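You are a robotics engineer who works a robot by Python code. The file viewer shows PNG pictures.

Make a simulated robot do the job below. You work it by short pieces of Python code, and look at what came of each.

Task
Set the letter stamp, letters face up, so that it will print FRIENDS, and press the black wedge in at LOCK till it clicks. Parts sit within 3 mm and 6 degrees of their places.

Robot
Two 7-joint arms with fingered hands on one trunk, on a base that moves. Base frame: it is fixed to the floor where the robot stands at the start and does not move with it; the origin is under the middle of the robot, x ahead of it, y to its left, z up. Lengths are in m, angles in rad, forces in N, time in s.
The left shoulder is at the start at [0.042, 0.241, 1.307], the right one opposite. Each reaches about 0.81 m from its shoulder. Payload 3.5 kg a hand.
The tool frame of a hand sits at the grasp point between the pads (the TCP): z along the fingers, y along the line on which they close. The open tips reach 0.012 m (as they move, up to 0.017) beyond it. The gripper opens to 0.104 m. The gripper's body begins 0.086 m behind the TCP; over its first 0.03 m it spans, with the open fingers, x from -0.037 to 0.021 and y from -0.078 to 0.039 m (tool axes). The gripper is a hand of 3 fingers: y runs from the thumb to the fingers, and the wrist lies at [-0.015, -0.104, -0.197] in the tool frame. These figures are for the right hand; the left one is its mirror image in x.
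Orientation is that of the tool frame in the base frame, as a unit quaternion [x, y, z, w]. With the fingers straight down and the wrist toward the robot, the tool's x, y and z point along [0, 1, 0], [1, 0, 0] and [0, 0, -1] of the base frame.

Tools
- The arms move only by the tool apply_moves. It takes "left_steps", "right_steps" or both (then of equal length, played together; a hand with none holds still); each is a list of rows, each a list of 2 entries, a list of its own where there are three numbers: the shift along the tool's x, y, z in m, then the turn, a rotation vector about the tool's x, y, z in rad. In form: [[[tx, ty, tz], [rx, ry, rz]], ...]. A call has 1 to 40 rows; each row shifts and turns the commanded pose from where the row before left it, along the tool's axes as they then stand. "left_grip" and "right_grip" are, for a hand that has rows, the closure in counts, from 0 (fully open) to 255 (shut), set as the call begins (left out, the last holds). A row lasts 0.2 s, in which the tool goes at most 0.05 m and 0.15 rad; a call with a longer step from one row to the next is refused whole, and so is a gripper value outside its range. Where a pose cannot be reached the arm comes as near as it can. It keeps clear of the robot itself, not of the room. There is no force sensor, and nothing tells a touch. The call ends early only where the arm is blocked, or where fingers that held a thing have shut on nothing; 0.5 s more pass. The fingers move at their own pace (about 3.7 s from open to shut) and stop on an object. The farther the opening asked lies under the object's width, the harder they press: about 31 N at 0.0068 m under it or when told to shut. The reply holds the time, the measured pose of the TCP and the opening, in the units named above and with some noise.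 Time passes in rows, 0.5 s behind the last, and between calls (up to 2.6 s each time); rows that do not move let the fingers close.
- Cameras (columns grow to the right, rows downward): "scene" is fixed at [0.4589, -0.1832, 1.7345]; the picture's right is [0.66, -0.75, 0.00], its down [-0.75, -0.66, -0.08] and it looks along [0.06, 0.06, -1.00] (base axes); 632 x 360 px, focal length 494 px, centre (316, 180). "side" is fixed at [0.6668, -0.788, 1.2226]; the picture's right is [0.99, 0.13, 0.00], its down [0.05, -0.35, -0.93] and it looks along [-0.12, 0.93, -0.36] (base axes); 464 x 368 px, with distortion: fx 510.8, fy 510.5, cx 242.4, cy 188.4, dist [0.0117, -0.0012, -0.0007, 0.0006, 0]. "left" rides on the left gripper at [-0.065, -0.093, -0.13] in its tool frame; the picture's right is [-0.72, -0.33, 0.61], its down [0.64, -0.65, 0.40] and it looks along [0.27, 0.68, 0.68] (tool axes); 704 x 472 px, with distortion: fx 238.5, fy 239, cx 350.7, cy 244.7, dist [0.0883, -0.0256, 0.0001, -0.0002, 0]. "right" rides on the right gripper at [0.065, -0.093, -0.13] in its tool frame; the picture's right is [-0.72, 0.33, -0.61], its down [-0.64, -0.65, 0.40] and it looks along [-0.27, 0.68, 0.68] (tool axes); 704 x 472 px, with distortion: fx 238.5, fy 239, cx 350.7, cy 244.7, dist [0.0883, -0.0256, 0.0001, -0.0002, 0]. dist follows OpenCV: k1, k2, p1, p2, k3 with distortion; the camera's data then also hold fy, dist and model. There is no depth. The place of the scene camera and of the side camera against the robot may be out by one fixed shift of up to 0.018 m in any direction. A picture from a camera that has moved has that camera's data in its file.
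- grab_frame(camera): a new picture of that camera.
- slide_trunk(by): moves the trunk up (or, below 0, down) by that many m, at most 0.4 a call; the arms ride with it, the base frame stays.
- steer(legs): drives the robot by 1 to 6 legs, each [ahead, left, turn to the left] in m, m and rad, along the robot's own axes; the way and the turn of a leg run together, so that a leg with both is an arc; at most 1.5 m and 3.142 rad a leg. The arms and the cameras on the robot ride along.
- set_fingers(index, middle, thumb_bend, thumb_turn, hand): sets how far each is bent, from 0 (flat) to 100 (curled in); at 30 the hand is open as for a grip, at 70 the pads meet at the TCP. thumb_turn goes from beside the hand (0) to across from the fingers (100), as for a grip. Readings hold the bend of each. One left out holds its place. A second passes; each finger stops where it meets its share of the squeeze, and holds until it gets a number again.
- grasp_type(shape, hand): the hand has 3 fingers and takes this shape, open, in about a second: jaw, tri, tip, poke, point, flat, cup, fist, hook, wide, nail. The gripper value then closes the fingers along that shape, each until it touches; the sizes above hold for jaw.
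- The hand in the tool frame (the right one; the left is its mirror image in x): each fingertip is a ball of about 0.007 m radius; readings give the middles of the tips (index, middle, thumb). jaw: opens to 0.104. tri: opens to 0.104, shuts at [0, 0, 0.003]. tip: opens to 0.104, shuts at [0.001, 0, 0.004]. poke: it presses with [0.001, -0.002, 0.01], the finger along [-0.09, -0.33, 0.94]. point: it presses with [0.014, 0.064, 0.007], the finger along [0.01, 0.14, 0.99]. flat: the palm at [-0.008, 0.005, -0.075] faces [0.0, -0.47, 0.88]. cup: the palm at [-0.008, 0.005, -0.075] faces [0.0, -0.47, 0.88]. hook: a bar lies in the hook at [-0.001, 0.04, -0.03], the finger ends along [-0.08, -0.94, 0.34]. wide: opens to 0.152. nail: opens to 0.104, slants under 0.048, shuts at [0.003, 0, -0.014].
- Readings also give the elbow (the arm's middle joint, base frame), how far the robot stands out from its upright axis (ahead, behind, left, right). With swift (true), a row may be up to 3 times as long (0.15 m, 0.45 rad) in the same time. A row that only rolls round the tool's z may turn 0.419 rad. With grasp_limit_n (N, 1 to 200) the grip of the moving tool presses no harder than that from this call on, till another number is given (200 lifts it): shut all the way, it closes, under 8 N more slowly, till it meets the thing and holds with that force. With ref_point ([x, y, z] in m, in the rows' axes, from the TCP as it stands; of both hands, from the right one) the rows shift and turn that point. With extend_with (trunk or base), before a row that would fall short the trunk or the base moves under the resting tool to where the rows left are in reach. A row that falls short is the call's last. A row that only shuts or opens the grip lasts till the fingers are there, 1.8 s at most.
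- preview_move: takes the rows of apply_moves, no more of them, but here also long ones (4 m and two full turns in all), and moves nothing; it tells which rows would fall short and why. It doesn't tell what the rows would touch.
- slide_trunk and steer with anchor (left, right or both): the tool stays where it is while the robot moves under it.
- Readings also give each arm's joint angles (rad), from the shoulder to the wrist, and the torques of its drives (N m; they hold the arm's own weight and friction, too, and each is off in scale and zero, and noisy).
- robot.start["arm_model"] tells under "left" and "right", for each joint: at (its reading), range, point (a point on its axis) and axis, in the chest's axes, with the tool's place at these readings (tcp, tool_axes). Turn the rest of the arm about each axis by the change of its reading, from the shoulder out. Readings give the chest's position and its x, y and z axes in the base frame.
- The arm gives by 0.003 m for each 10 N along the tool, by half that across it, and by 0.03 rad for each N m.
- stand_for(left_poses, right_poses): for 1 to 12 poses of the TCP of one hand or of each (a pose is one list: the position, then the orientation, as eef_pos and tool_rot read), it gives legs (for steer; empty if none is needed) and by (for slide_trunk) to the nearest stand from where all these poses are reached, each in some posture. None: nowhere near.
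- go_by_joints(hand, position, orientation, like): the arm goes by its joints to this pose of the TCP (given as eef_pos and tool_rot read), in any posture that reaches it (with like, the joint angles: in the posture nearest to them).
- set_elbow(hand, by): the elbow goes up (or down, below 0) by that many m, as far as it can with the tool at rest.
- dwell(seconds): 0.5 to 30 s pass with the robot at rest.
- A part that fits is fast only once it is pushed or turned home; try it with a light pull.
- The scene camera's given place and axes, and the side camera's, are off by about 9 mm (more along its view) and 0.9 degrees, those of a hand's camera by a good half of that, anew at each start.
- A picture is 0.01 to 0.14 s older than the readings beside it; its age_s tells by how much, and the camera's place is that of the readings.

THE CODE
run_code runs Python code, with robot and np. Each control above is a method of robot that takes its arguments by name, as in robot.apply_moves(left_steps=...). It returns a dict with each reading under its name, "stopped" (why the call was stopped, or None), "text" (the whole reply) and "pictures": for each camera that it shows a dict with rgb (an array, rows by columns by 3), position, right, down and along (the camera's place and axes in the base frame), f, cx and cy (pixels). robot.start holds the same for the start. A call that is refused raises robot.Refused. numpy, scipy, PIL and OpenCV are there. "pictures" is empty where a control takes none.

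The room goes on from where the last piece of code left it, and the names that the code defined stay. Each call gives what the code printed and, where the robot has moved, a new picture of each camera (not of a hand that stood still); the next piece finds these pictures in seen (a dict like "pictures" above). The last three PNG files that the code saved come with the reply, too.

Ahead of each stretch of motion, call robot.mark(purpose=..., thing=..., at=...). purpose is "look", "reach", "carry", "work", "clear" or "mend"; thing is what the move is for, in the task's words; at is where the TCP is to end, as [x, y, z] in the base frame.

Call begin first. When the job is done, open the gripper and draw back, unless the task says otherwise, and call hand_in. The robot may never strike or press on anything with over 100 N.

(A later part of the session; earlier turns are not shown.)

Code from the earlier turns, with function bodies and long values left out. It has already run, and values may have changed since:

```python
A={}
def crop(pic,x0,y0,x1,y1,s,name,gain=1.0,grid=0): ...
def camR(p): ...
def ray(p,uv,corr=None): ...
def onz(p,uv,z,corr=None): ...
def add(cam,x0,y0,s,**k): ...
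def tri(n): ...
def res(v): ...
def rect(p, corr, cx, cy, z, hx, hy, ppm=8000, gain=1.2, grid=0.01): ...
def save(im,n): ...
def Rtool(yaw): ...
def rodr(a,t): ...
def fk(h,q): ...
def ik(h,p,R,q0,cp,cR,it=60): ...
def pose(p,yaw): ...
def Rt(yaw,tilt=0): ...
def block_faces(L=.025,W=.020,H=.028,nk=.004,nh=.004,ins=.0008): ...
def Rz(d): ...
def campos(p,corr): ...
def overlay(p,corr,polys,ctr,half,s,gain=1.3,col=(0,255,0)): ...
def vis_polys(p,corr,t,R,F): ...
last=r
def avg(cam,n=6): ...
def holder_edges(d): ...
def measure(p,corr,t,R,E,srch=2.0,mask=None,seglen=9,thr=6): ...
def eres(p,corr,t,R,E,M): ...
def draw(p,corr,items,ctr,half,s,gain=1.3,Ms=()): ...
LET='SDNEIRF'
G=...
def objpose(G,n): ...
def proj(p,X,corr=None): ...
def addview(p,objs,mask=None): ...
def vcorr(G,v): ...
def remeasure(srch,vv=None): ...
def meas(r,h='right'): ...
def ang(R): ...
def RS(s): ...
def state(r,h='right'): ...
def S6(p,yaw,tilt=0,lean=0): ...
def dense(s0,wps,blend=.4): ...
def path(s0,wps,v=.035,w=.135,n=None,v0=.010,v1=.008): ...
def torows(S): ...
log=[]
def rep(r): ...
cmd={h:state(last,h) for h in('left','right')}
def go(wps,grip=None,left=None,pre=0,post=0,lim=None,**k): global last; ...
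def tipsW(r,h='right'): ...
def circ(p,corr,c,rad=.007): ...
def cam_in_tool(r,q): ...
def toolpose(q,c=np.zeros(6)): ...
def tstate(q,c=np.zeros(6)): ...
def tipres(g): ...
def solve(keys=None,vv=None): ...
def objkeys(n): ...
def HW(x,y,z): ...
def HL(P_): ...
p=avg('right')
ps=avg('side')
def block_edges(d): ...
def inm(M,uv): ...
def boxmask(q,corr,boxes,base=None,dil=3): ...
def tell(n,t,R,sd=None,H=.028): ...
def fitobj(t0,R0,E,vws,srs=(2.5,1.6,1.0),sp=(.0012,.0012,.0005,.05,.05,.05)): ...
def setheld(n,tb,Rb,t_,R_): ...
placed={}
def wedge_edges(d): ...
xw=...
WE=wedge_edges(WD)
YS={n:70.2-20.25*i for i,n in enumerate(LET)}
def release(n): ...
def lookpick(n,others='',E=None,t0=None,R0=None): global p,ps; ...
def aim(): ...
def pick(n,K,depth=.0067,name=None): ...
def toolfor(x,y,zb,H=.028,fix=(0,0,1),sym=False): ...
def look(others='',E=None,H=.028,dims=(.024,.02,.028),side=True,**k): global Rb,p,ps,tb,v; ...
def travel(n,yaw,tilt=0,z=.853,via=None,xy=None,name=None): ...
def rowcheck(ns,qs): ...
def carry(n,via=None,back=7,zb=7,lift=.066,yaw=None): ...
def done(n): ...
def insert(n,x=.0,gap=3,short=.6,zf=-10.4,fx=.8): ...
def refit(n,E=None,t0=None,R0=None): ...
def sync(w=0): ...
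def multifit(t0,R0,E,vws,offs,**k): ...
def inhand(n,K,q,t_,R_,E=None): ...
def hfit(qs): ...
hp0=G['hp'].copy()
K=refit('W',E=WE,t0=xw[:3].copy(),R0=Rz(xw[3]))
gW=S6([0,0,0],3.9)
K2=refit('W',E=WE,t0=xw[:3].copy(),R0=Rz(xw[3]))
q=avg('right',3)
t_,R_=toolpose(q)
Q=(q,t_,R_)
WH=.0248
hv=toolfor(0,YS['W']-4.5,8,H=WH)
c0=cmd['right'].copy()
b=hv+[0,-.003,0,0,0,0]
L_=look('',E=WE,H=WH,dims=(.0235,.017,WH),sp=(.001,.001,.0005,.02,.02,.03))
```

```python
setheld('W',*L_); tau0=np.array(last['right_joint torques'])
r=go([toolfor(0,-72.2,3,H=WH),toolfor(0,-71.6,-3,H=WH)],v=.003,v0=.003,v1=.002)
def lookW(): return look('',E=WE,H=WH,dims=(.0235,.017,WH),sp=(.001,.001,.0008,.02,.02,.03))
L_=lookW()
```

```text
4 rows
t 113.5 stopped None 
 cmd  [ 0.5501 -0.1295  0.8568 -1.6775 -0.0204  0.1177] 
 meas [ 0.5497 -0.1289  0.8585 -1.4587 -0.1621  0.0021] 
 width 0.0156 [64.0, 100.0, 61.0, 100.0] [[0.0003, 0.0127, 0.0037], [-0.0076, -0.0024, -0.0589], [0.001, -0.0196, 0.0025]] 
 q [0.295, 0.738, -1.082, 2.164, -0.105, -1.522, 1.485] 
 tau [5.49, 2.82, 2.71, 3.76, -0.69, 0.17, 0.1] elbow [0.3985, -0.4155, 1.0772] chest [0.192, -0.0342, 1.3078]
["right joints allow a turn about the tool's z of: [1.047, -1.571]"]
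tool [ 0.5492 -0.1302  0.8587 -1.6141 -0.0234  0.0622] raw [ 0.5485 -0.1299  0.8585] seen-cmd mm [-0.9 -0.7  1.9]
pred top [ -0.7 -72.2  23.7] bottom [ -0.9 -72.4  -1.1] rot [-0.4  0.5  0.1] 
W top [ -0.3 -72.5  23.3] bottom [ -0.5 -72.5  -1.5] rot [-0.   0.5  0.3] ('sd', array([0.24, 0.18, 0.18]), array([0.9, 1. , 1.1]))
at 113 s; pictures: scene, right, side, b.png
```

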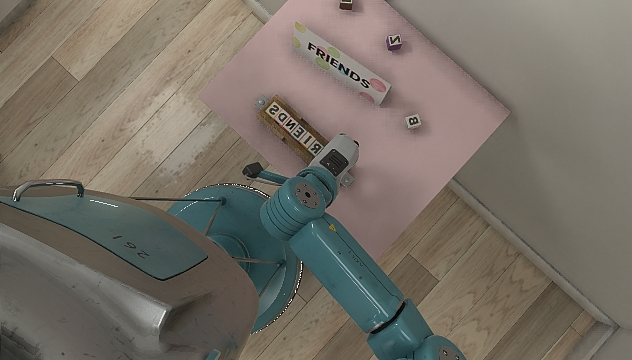

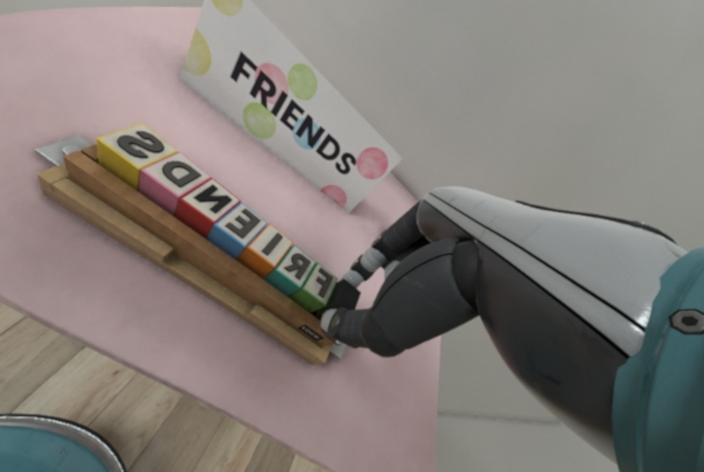

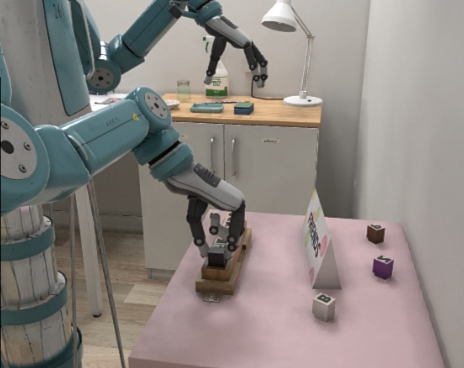

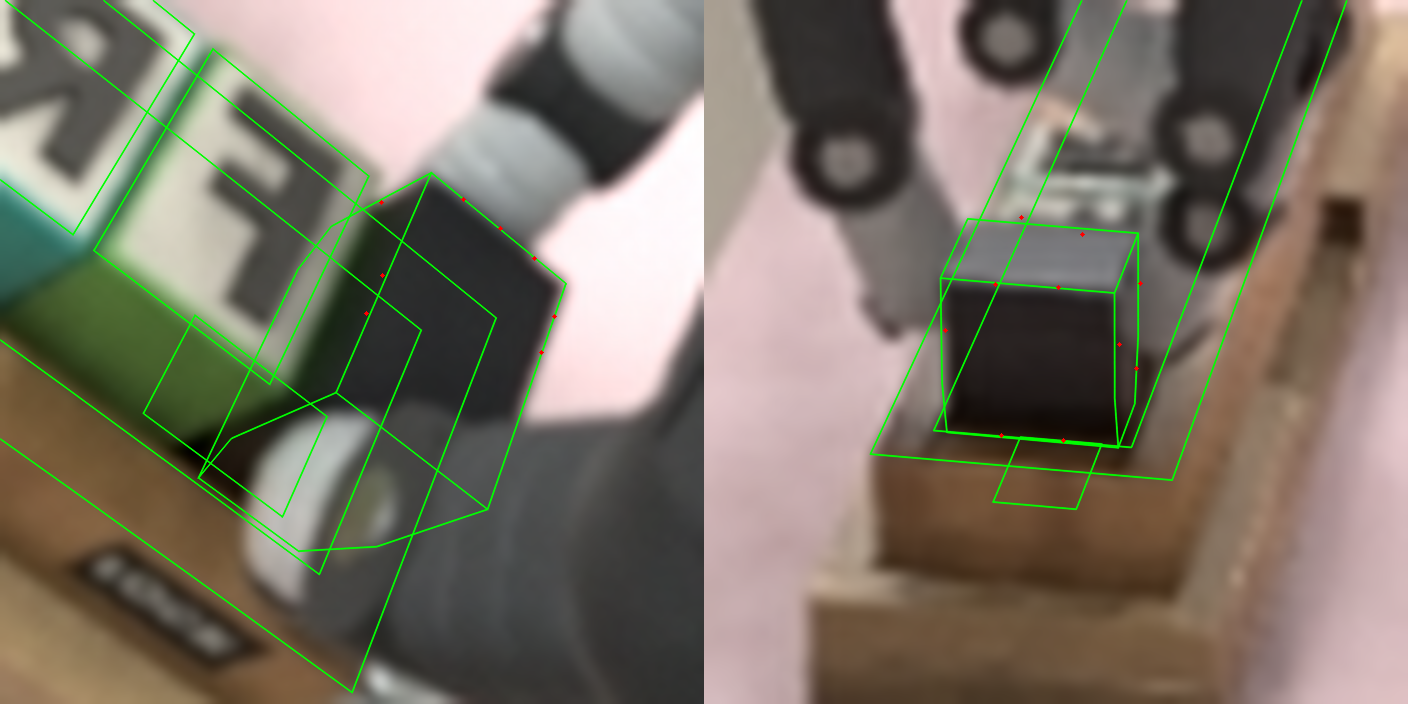

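```python
tau0=.5*(tau0+np.array(last['right_joint torques']))
def force(r,t0=None):
    t0=tau0 if t0 is None else t0
    x,Rx,pts,axs=fk('right',r['right_joint angles']); cR_=np.array(r['chest axes']).T
    J=np.cross(axs,x+Rx@[0,0,.006]-pts); w=1/np.array([.35,.35,.2,.2,.06,.06,.04])
    F=np.linalg.lstsq(J*w[:,None],-(np.array(r['right_joint torques'])-t0)*w,rcond=None)[0]
    print('force on hand',(cR_@F).round(1)); return cR_@F
setheld('W',*L_)
robot.mark(purpose='work',thing='black wedge',at=[float(x) for x in toolfor(0,YS['W'],-11,H=WH)[:3]])
r=go([toolfor(0,-71.5,-4.5,H=WH),toolfor(0,-71.3,-11,H=WH)],v=.002,v0=.002,v1=.002)
F_=force(r); L_=lookW()
```

```text
5 rows
t 114.8 stopped None 
 cmd  [ 0.5497 -0.129   0.8492 -1.9291 -0.0234  0.0622] 
 meas [ 0.5495 -0.1268  0.8497 -1.9448 -0.0824 -0.0796] 
 width 0.0156 [64.0, 100.0, 61.0, 100.0] [[0.0003, 0.0127, 0.0037], [-0.0076, -0.0024, -0.0589], [0.001, -0.0196, 0.0025]] 
 q [0.288, 0.723, -1.086, 2.133, -0.12, -1.506, 1.494] 
 tau [4.71, 2.14, 2.2, 3.31, -0.34, 0.43, 0.11] elbow [0.3942, -0.4148, 1.0709] chest [0.1918, -0.0344, 1.3079]
["right joints allow a turn about the tool's z of: [1.047, -1.396]"]
force on hand [-0.2 -1.7  3.5]
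tool [ 0.5502 -0.1288  0.8498 -2.0037 -0.025  -0.0243] raw [ 0.5505 -0.1285  0.8501] seen-cmd mm [0.5 0.2 0.7]
pred top [  0.6 -71.1  14.5] bottom [  0.4 -71.1 -10.3] rot [ 0.   0.4 -0.1] 
W top [  0.5 -70.9  15. ] bottom [  0.5 -71.1  -9.8] rot [-0.4  0.1 -0.4] ('sd', array([0.24, 0.11, 0.17]), array([0.7, 1. , 0.8]))
at 115 s; pictures: scene, right, side, b.png
```

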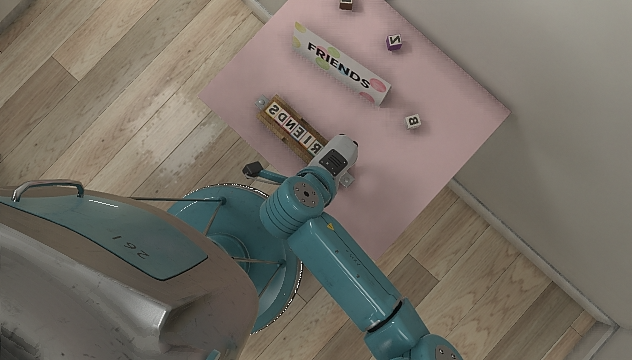

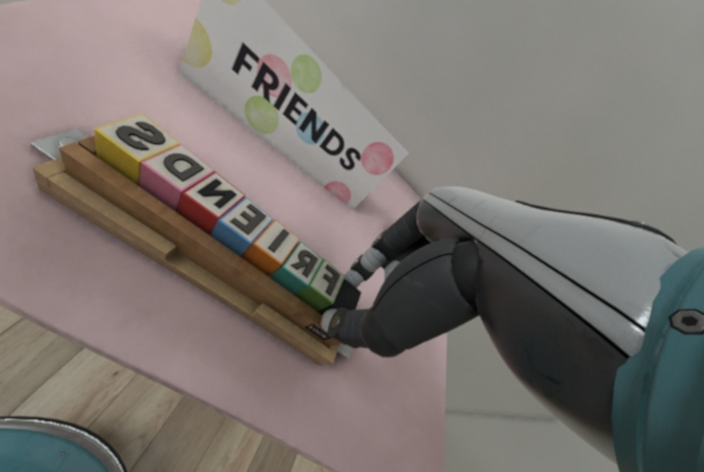

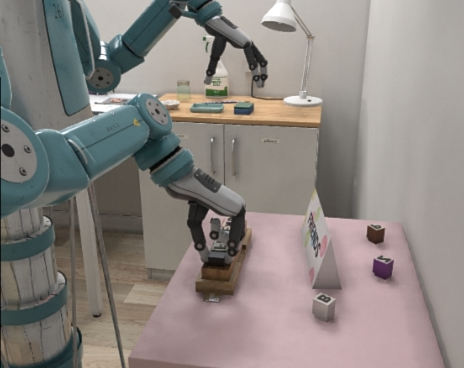

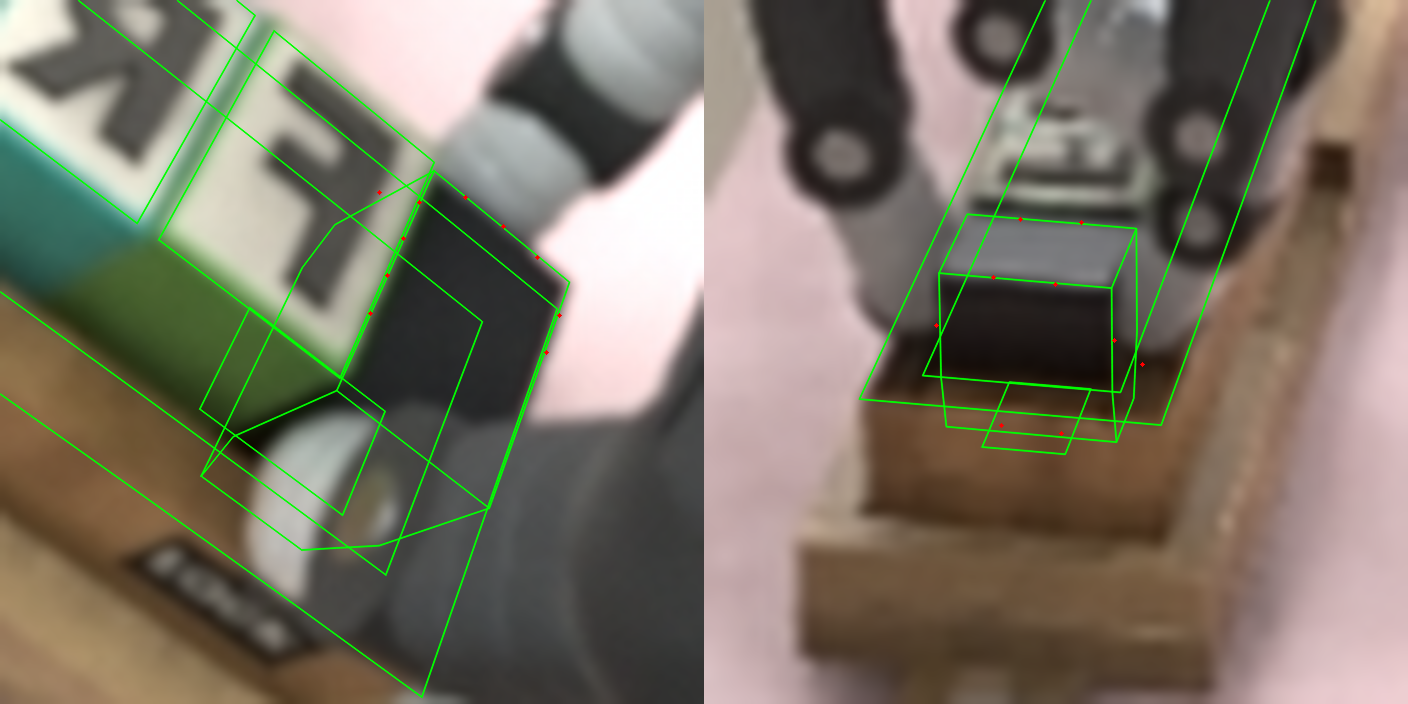

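```python
side_a=ps; hand_a=p
r=go([cmd['right']+[0,-.0002,-.0045,0,0,0]],v=.0015,v0=.0015,v1=.0015,post=1)
F_=force(r); L_=lookW()
side_b=ps
def strip(L,name='c.png'): save(np.hstack([crop(q,192,240,242,300,10,None,1.5) for q in L]),name)
strip([side_a,side_b])
```

```text
5 rows
t 115.8 stopped None 
 cmd  [ 0.5497 -0.1292  0.8447 -1.9291 -0.0234  0.0622] 
 meas [ 0.55   -0.1267  0.8493 -1.9453 -0.1675 -0.3213] 
 width 0.0158 [64.0, 100.0, 61.0, 100.0] [[0.0003, 0.0127, 0.0037], [-0.0076, -0.0024, -0.0589], [0.001, -0.0196, 0.0025]] 
 q [0.286, 0.721, -1.084, 2.129, -0.126, -1.503, 1.496] 
 tau [3.12, 1.63, 0.62, 1.69, 0.24, 0.75, 0.1] elbow [0.3954, -0.4114, 1.0743] chest [0.1898, -0.0336, 1.3078]
["right joints allow a turn about the tool's z of: [1.222, -1.396]"]
force on hand [-1.4 -3.8 11.4]
tool [ 0.5508 -0.1283  0.8486 -2.1038 -0.1946 -0.3167] raw [ 0.5511 -0.1278  0.849 ] seen-cmd mm [1.1 0.9 3.9]
pred top [  1.2 -70.6  13.2] bottom [  1.2 -70.5 -11.6] rot [ 0.2  0.1 -0.2] 
W top [  0.4 -70.3  14.4] bottom [  0.4 -70.3 -10.4] rot [-0.1  0.  -0.5] ('sd', array([0.24, 0.11, 0.17]), array([0.7, 1. , 0.8]))
at 116 s; pictures: scene, side, b.png, c.png
```

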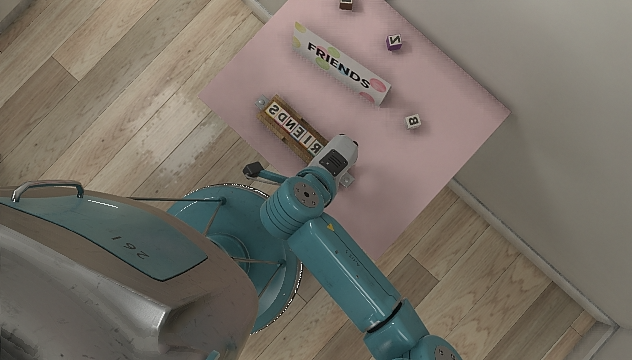

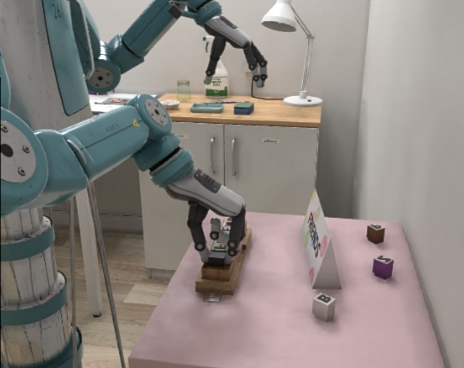

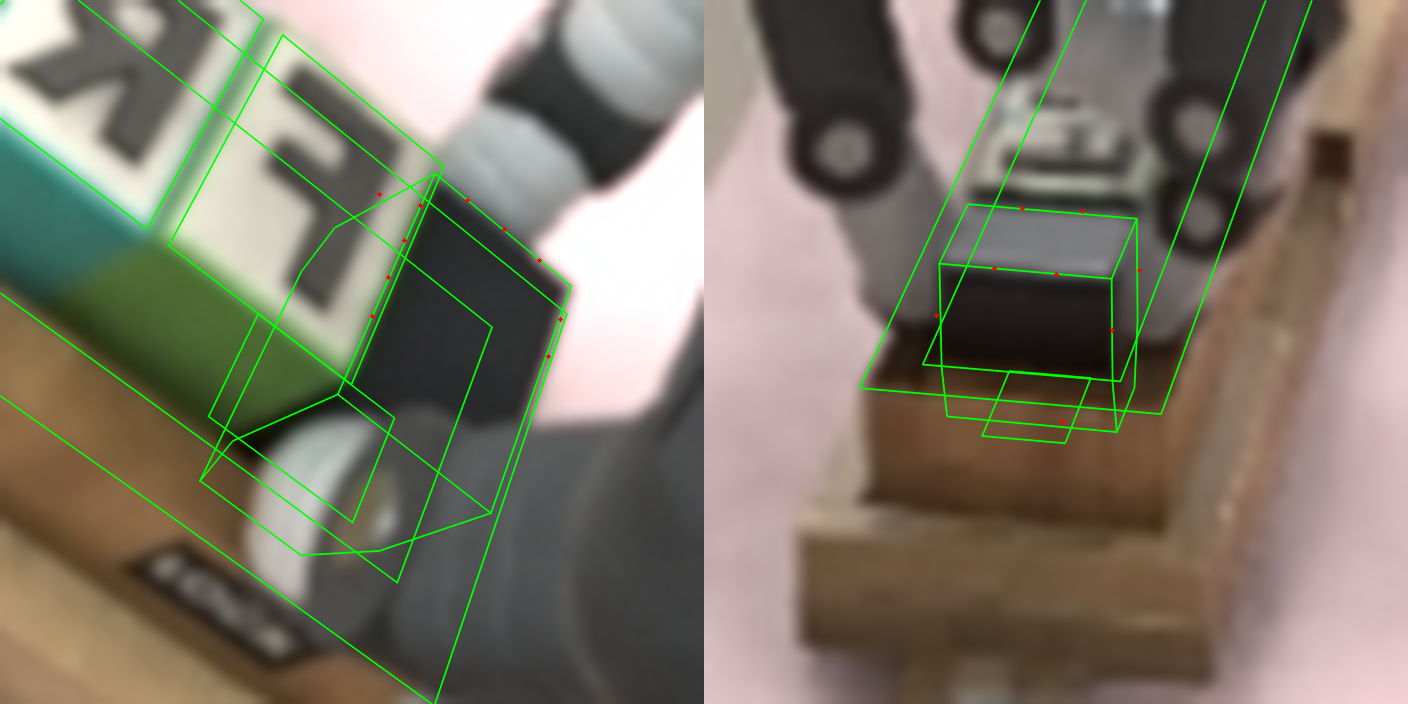

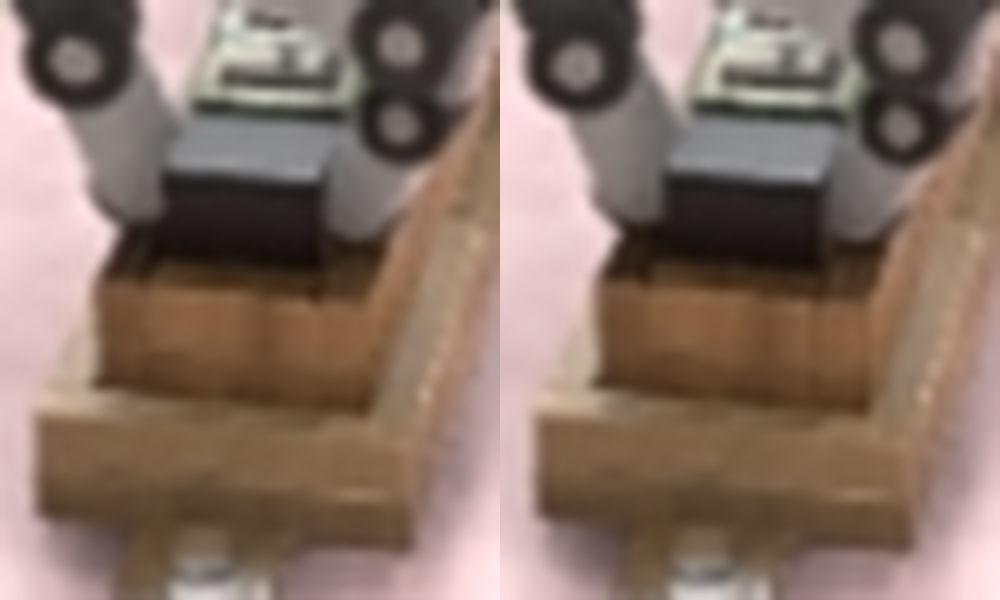

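```python
r=go([cmd['right']+[-.0003,-.0008,-.005,0,0,0]],v=.0018,v0=.0018,v1=.0018,post=1)
F_=force(r); L_=lookW()
side_c=ps
strip([side_a,side_b,side_c])
```

```text
4 rows
t 116.7 stopped None 
 cmd  [ 0.5494 -0.13    0.8397 -1.9291 -0.0234  0.0622] 
 meas [ 0.5526 -0.1269  0.8495 -2.1082 -0.333  -0.4801] 
 width 0.016 [65.0, 100.0, 60.0, 100.0] [[0.0011, 0.0116, 0.0042], [-0.0076, -0.0032, -0.0595], [0.0, -0.0203, 0.0031]] 
 q [0.283, 0.724, -1.08, 2.126, -0.127, -1.492, 1.497] 
 tau [1.08, 2.64, -0.88, -0.85, 1.19, 0.49, -0.07] elbow [0.3912, -0.4143, 1.0741] chest [0.1895, -0.0337, 1.308]
["right joints allow a turn about the tool's z of: [1.222, -1.396]"]
force on hand [-1.7 -3.4 20.3]
tool [ 0.552  -0.1284  0.8483 -2.0138 -0.4283 -0.4329] raw [ 0.5518 -0.1292  0.8478] seen-cmd mm [2.6 1.6 8.7]
pred top [  2.4 -70.6  12.9] bottom [  2.5 -70.5 -11.9] rot [ 0.4 -0.  -0.1] 
W top [  0.8 -70.2  14.3] bottom [  0.8 -70.1 -10.5] rot [ 0.2 -0.  -0.6] ('sd', array([0.22, 0.12, 0.16]), array([0.8, 1. , 0.8]))
at 117 s; pictures: scene, side, b.png, c.png
```

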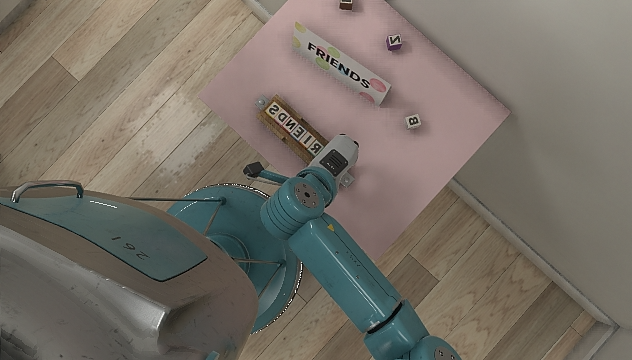

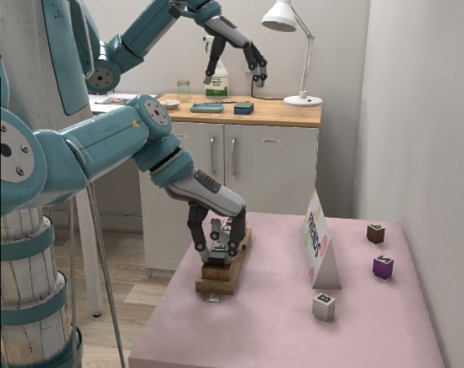

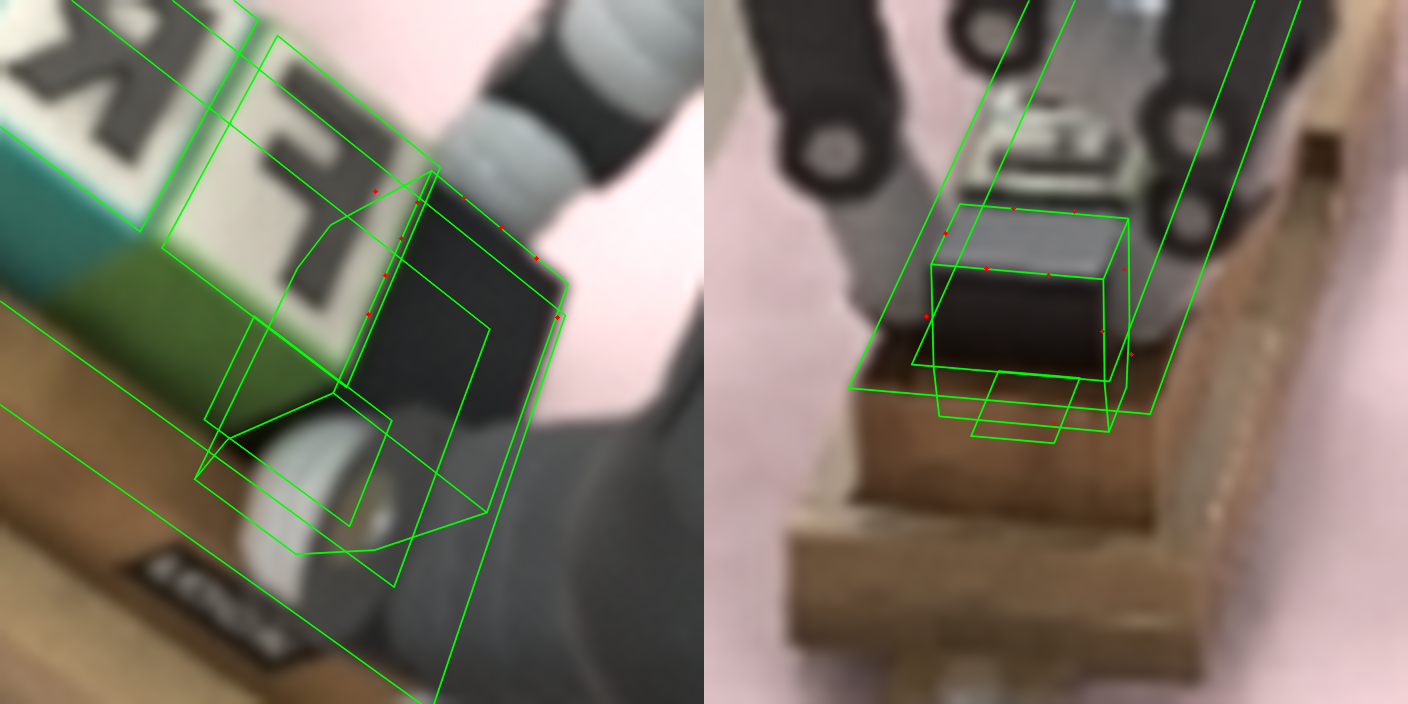

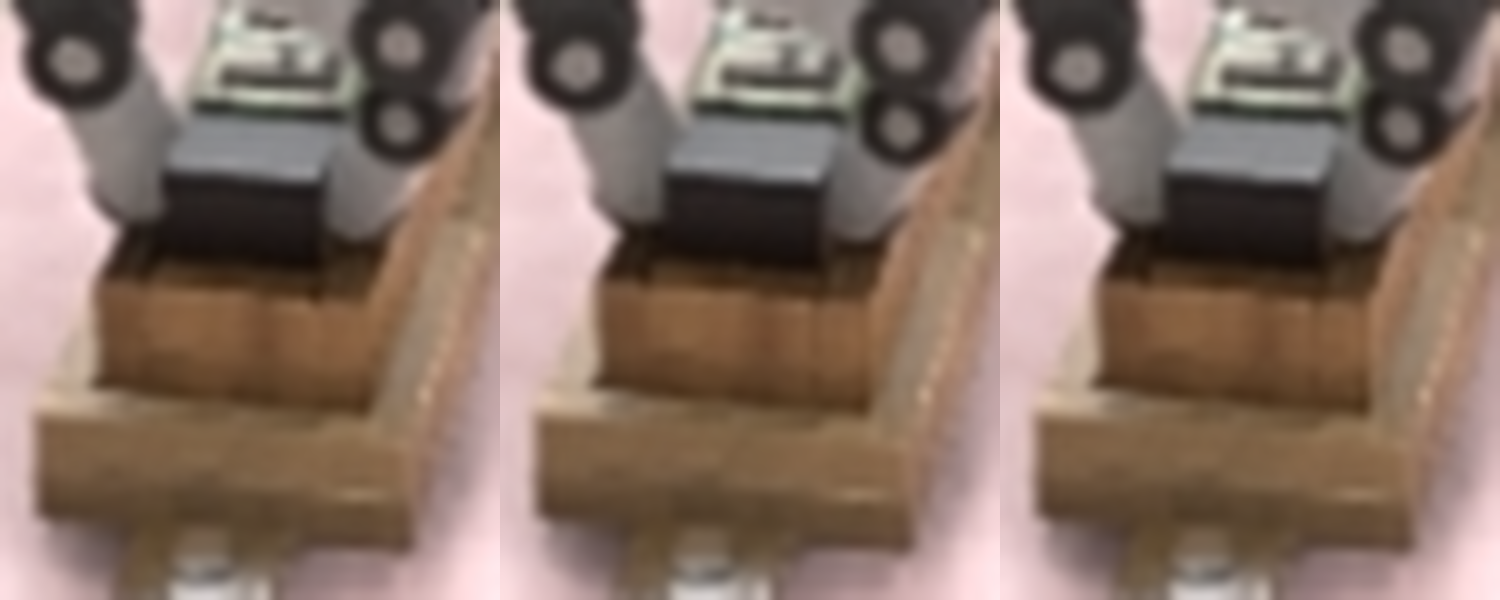

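```python
a_=aim(); print('aim',a_,'cmd',cmd['right'][:3],'read',last['right_eef_pos'])
```

```text
aim [ 0.5492 -0.1278  0.8383] cmd [ 0.5494 -0.13    0.8397] read [0.5526, -0.1269, 0.8495]
at 117 s; pictures: scene, side
```

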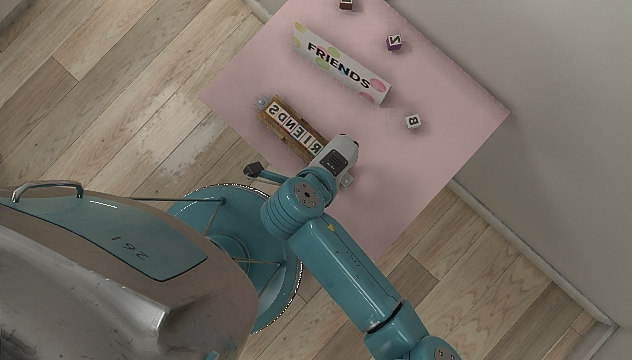

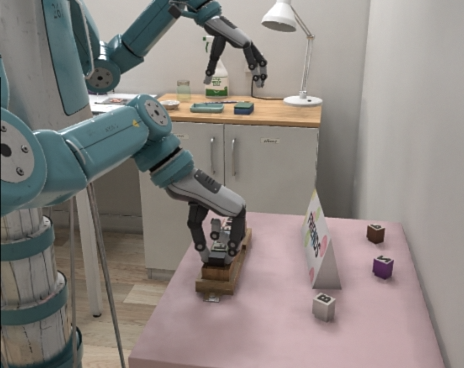

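```python
tg=cmd['right'].copy(); tg[:3]=[.5499,-.1293,.8537]
robot.mark(purpose='work',thing='black wedge',at=[float(x) for x in tg[:3]])
r=go([tg],v=.004,v0=.004,v1=.0015)
F_=force(r)
p=avg('right',4); ps=avg('side',4); side_d=ps; print(tstate(p))
strip([side_a,side_c,side_d])
save(np.hstack([crop(q,240,230,380,380,5,None,1.7) for q in(hand_a,p)]),'b.png')
```

```text
5 rows
t 117.9 stopped None 
 cmd  [ 0.5499 -0.1293  0.8537 -1.9291 -0.0234  0.0622] 
 meas [ 0.5519 -0.128   0.8525 -2.1068 -0.0795  0.0825] 
 width 0.0159 [65.0, 100.0, 60.0, 100.0] [[0.0004, 0.0128, 0.0038], [-0.0076, -0.0032, -0.0595], [0.0, -0.0203, 0.0031]] 
 q [0.286, 0.721, -1.075, 2.142, -0.115, -1.518, 1.485] 
 tau [6.92, 2.49, 3.02, 4.98, -0.59, 0.55, 0.09] elbow [0.3944, -0.4124, 1.072] chest [0.1918, -0.0339, 1.3077]
["right joints allow a turn about the tool's z of: [1.047, -1.571]"]
force on hand [ 1.  -1.6 -2.3]
[ 0.5509 -0.128   0.8519 -2.1346 -0.0277  0.1893]
at 118 s; pictures: scene, right, side, c.png, b.png
```

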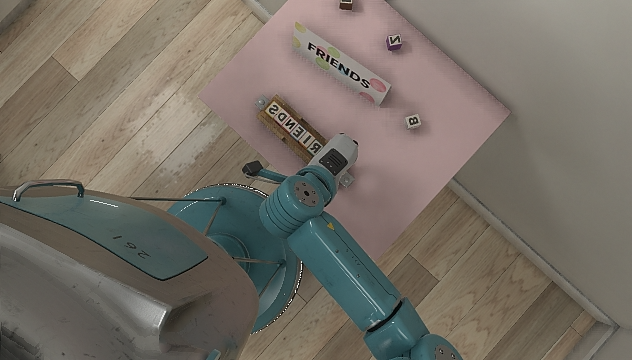

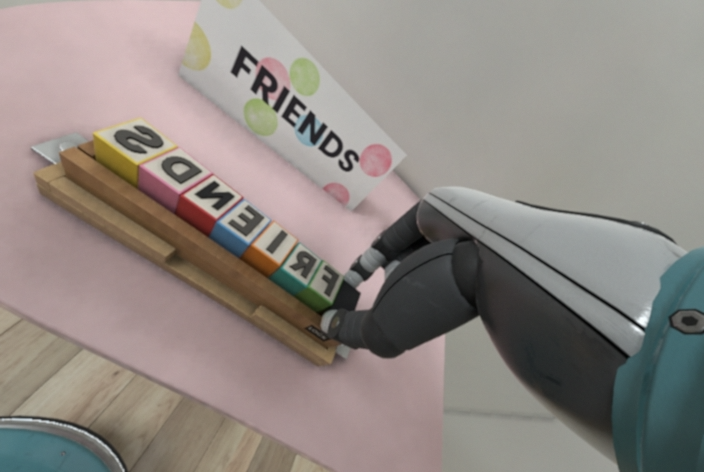

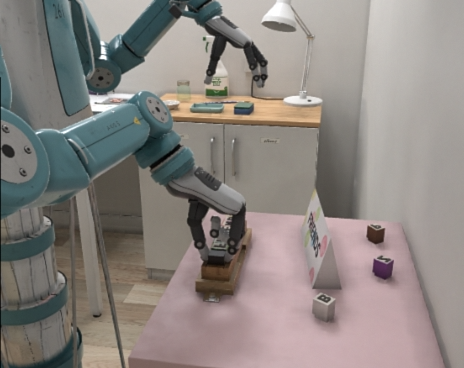

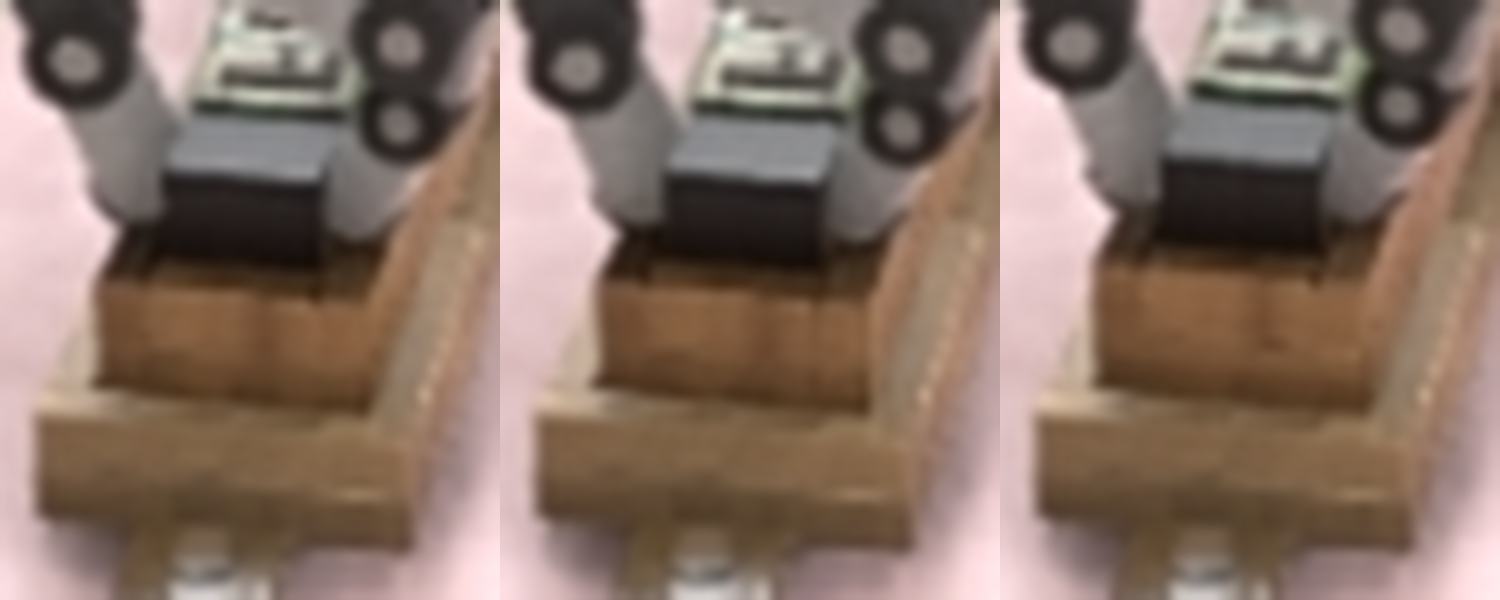

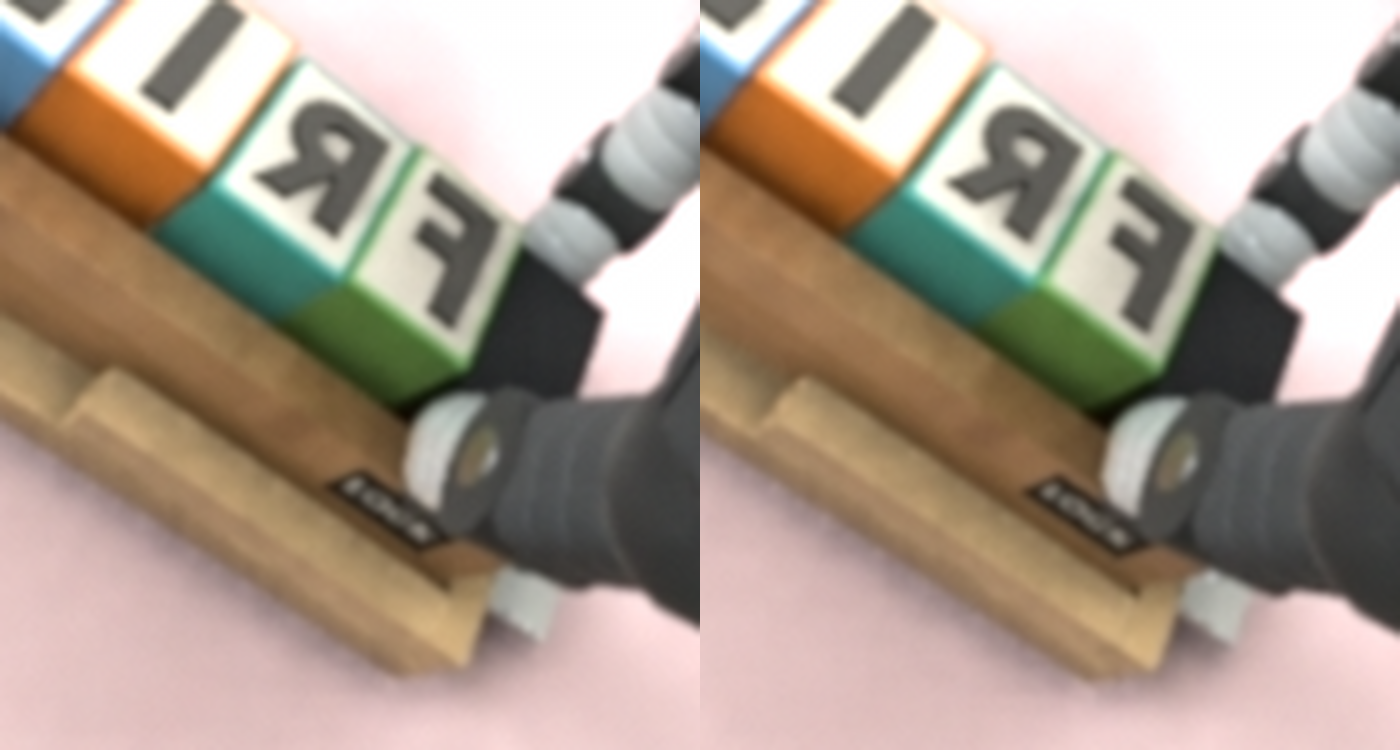

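```python
tg=cmd['right'].copy(); tg[2]=.8488
robot.mark(purpose='work',thing='black wedge',at=[float(x) for x in tg[:3]])
r=go([tg],v=.002,v0=.002,v1=.0015); F_=force(r)
end=S6([.56,-.26,.945],10)
robot.mark(purpose='clear',thing='black wedge',at=[float(x) for x in end[:3]])
r=go([],grip=150,post=1); assert r['right_width']>.033
r=go([cmd['right']+[0,0,.06,0,0,0],end],grip=0)
sc=avg('scene'); ps=avg('side'); p=avg('right')
rowcheck(LET,[(sc,G['cscene']),(ps,G['cside']),(p,G['cright'])])
strip([A['side'],side_c,ps],'a.png')
im=rect(p,G['cright'],.549,-.0584,G['hp'][2]+.017,.025,.095,6000,1.2,0); save(im[:,::-1].copy(),'b.png')
for nm,a,b in(('scene',A['scene'],sc),('side',A['side'],ps)):
    x0_,x1_=hfit([(a,G['c'+nm])]),hfit([(b,G['c'+nm])]); print(nm,x1_-x0_)
```

```text
3 rows
t 118.7 stopped None 
 cmd  [ 0.5499 -0.1293  0.8488 -1.9291 -0.0234  0.0622] 
 meas [ 0.5503 -0.1277  0.8502 -1.9448 -0.0824 -0.0796] 
 width 0.0159 [65.0, 100.0, 61.0, 100.0] [[0.0004, 0.0128, 0.0038], [-0.0076, -0.0032, -0.0595], [0.0002, -0.0199, 0.0029]] 
 q [0.281, 0.719, -1.079, 2.133, -0.126, -1.508, 1.491] 
 tau [4.47, 1.39, 1.74, 3.7, -0.18, 0.79, 0.15] elbow [0.3915, -0.4114, 1.0725] chest [0.1918, -0.0338, 1.3078]
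["right joints allow a turn about the tool's z of: [1.047, -1.396]"]
force on hand [ 0.2 -3.4  4. ]
1 rows
t 120.2 stopped None 
 cmd  [ 0.5499 -0.1293  0.8488 -1.9291 -0.0234  0.0622] 
 meas [ 0.5493 -0.1268  0.8477 -1.9448 -0.0824 -0.0796] 
 width 0.0447 [53.0, 93.0, 53.0, 100.0] [[-0.0006, 0.029, 0.0038], [-0.0091, -0.0037, -0.0476], [-0.0002, -0.0311, 0.0034]] 
 q [0.279, 0.717, -1.08, 2.128, -0.126, -1.503, 1.491] 
 tau [6.08, 3.64, 2.9, 3.96, -0.59, 0.09, 0.07] elbow [0.3907, -0.4138, 1.069] chest [0.1919, -0.0336, 1.3077]
["right joints allow a turn about the tool's z of: [1.047, -1.396]"]
9 rows
t 122.5 stopped None 
 cmd  [ 0.56  -0.26   0.945 10.     0.     0.   ] 
 meas [ 0.5602 -0.2564  0.9435  9.9781  0.0878 -0.0737] 
 width 0.0905 [32.0, 93.0, 35.0, 98.0] [[0.0005, 0.0577, 0.0015], [-0.0092, -0.004, -0.0474], [-0.0001, -0.0592, 0.0005]] 
 q [0.176, 1.445, -0.869, 2.464, 0.185, -1.077, 1.478] 
 tau [4.57, 8.88, 3.65, 2.68, -0.52, 0.14, 0.12] elbow [0.3848, -0.537, 1.2509] chest [0.1918, -0.0336, 1.3078]
["right joints allow a turn about the tool's z of: [0.873, -0.698]"]
scene [-0.0003 -0.0007  0.      0.1376]
side [-0.001   0.0014  0.      0.3577]
at 123 s; pictures: scene, right, side, c.png, a.png, b.png
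```

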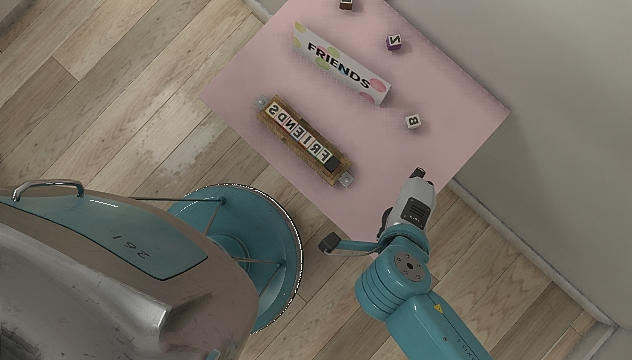

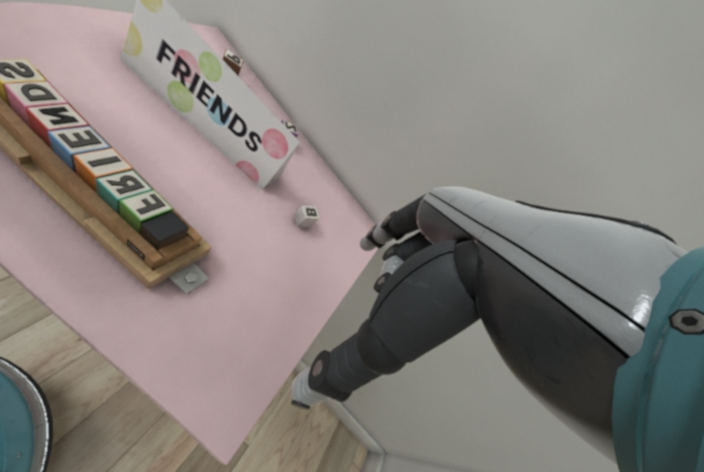

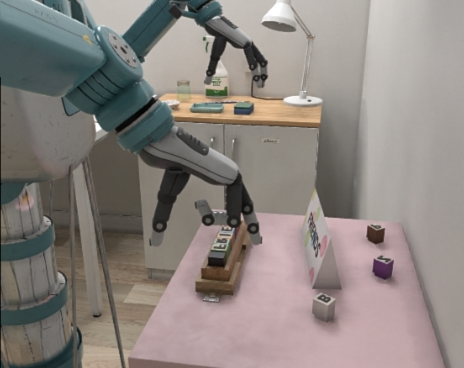

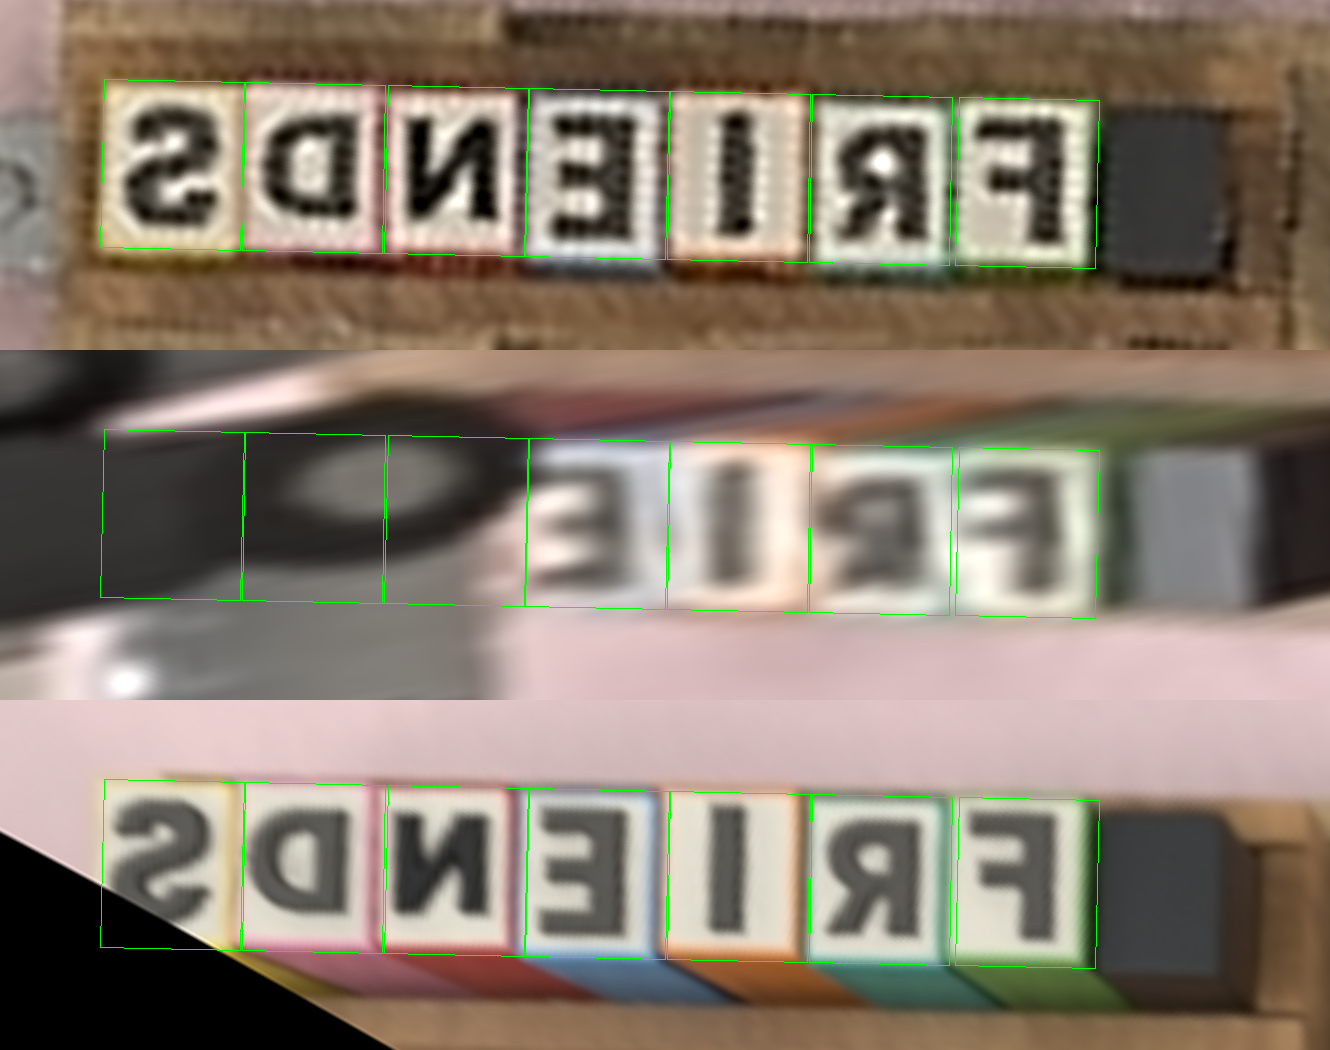

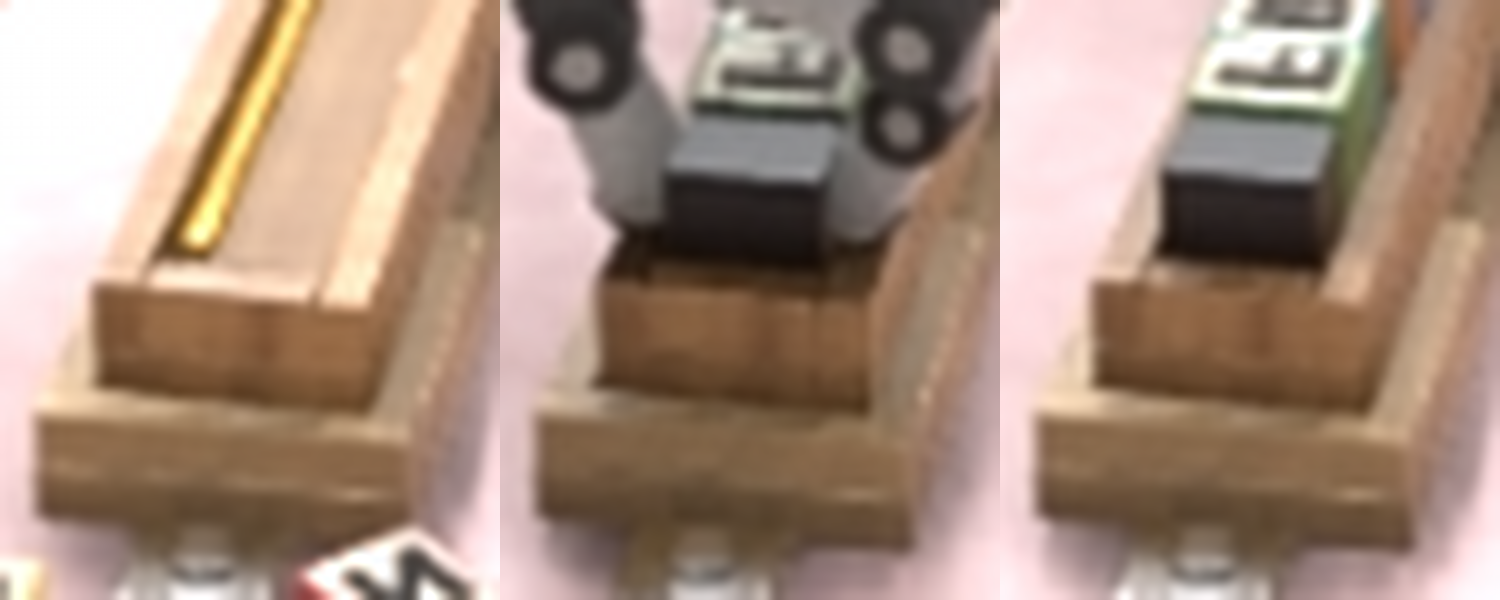

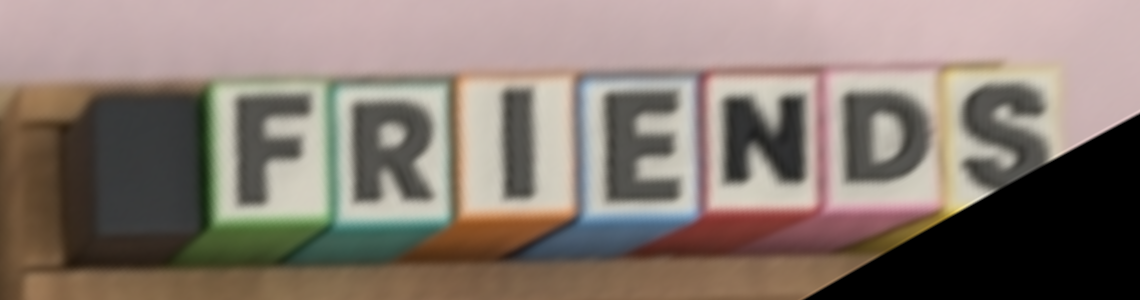

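Request:
hand_in()

```text
Handed in.
```

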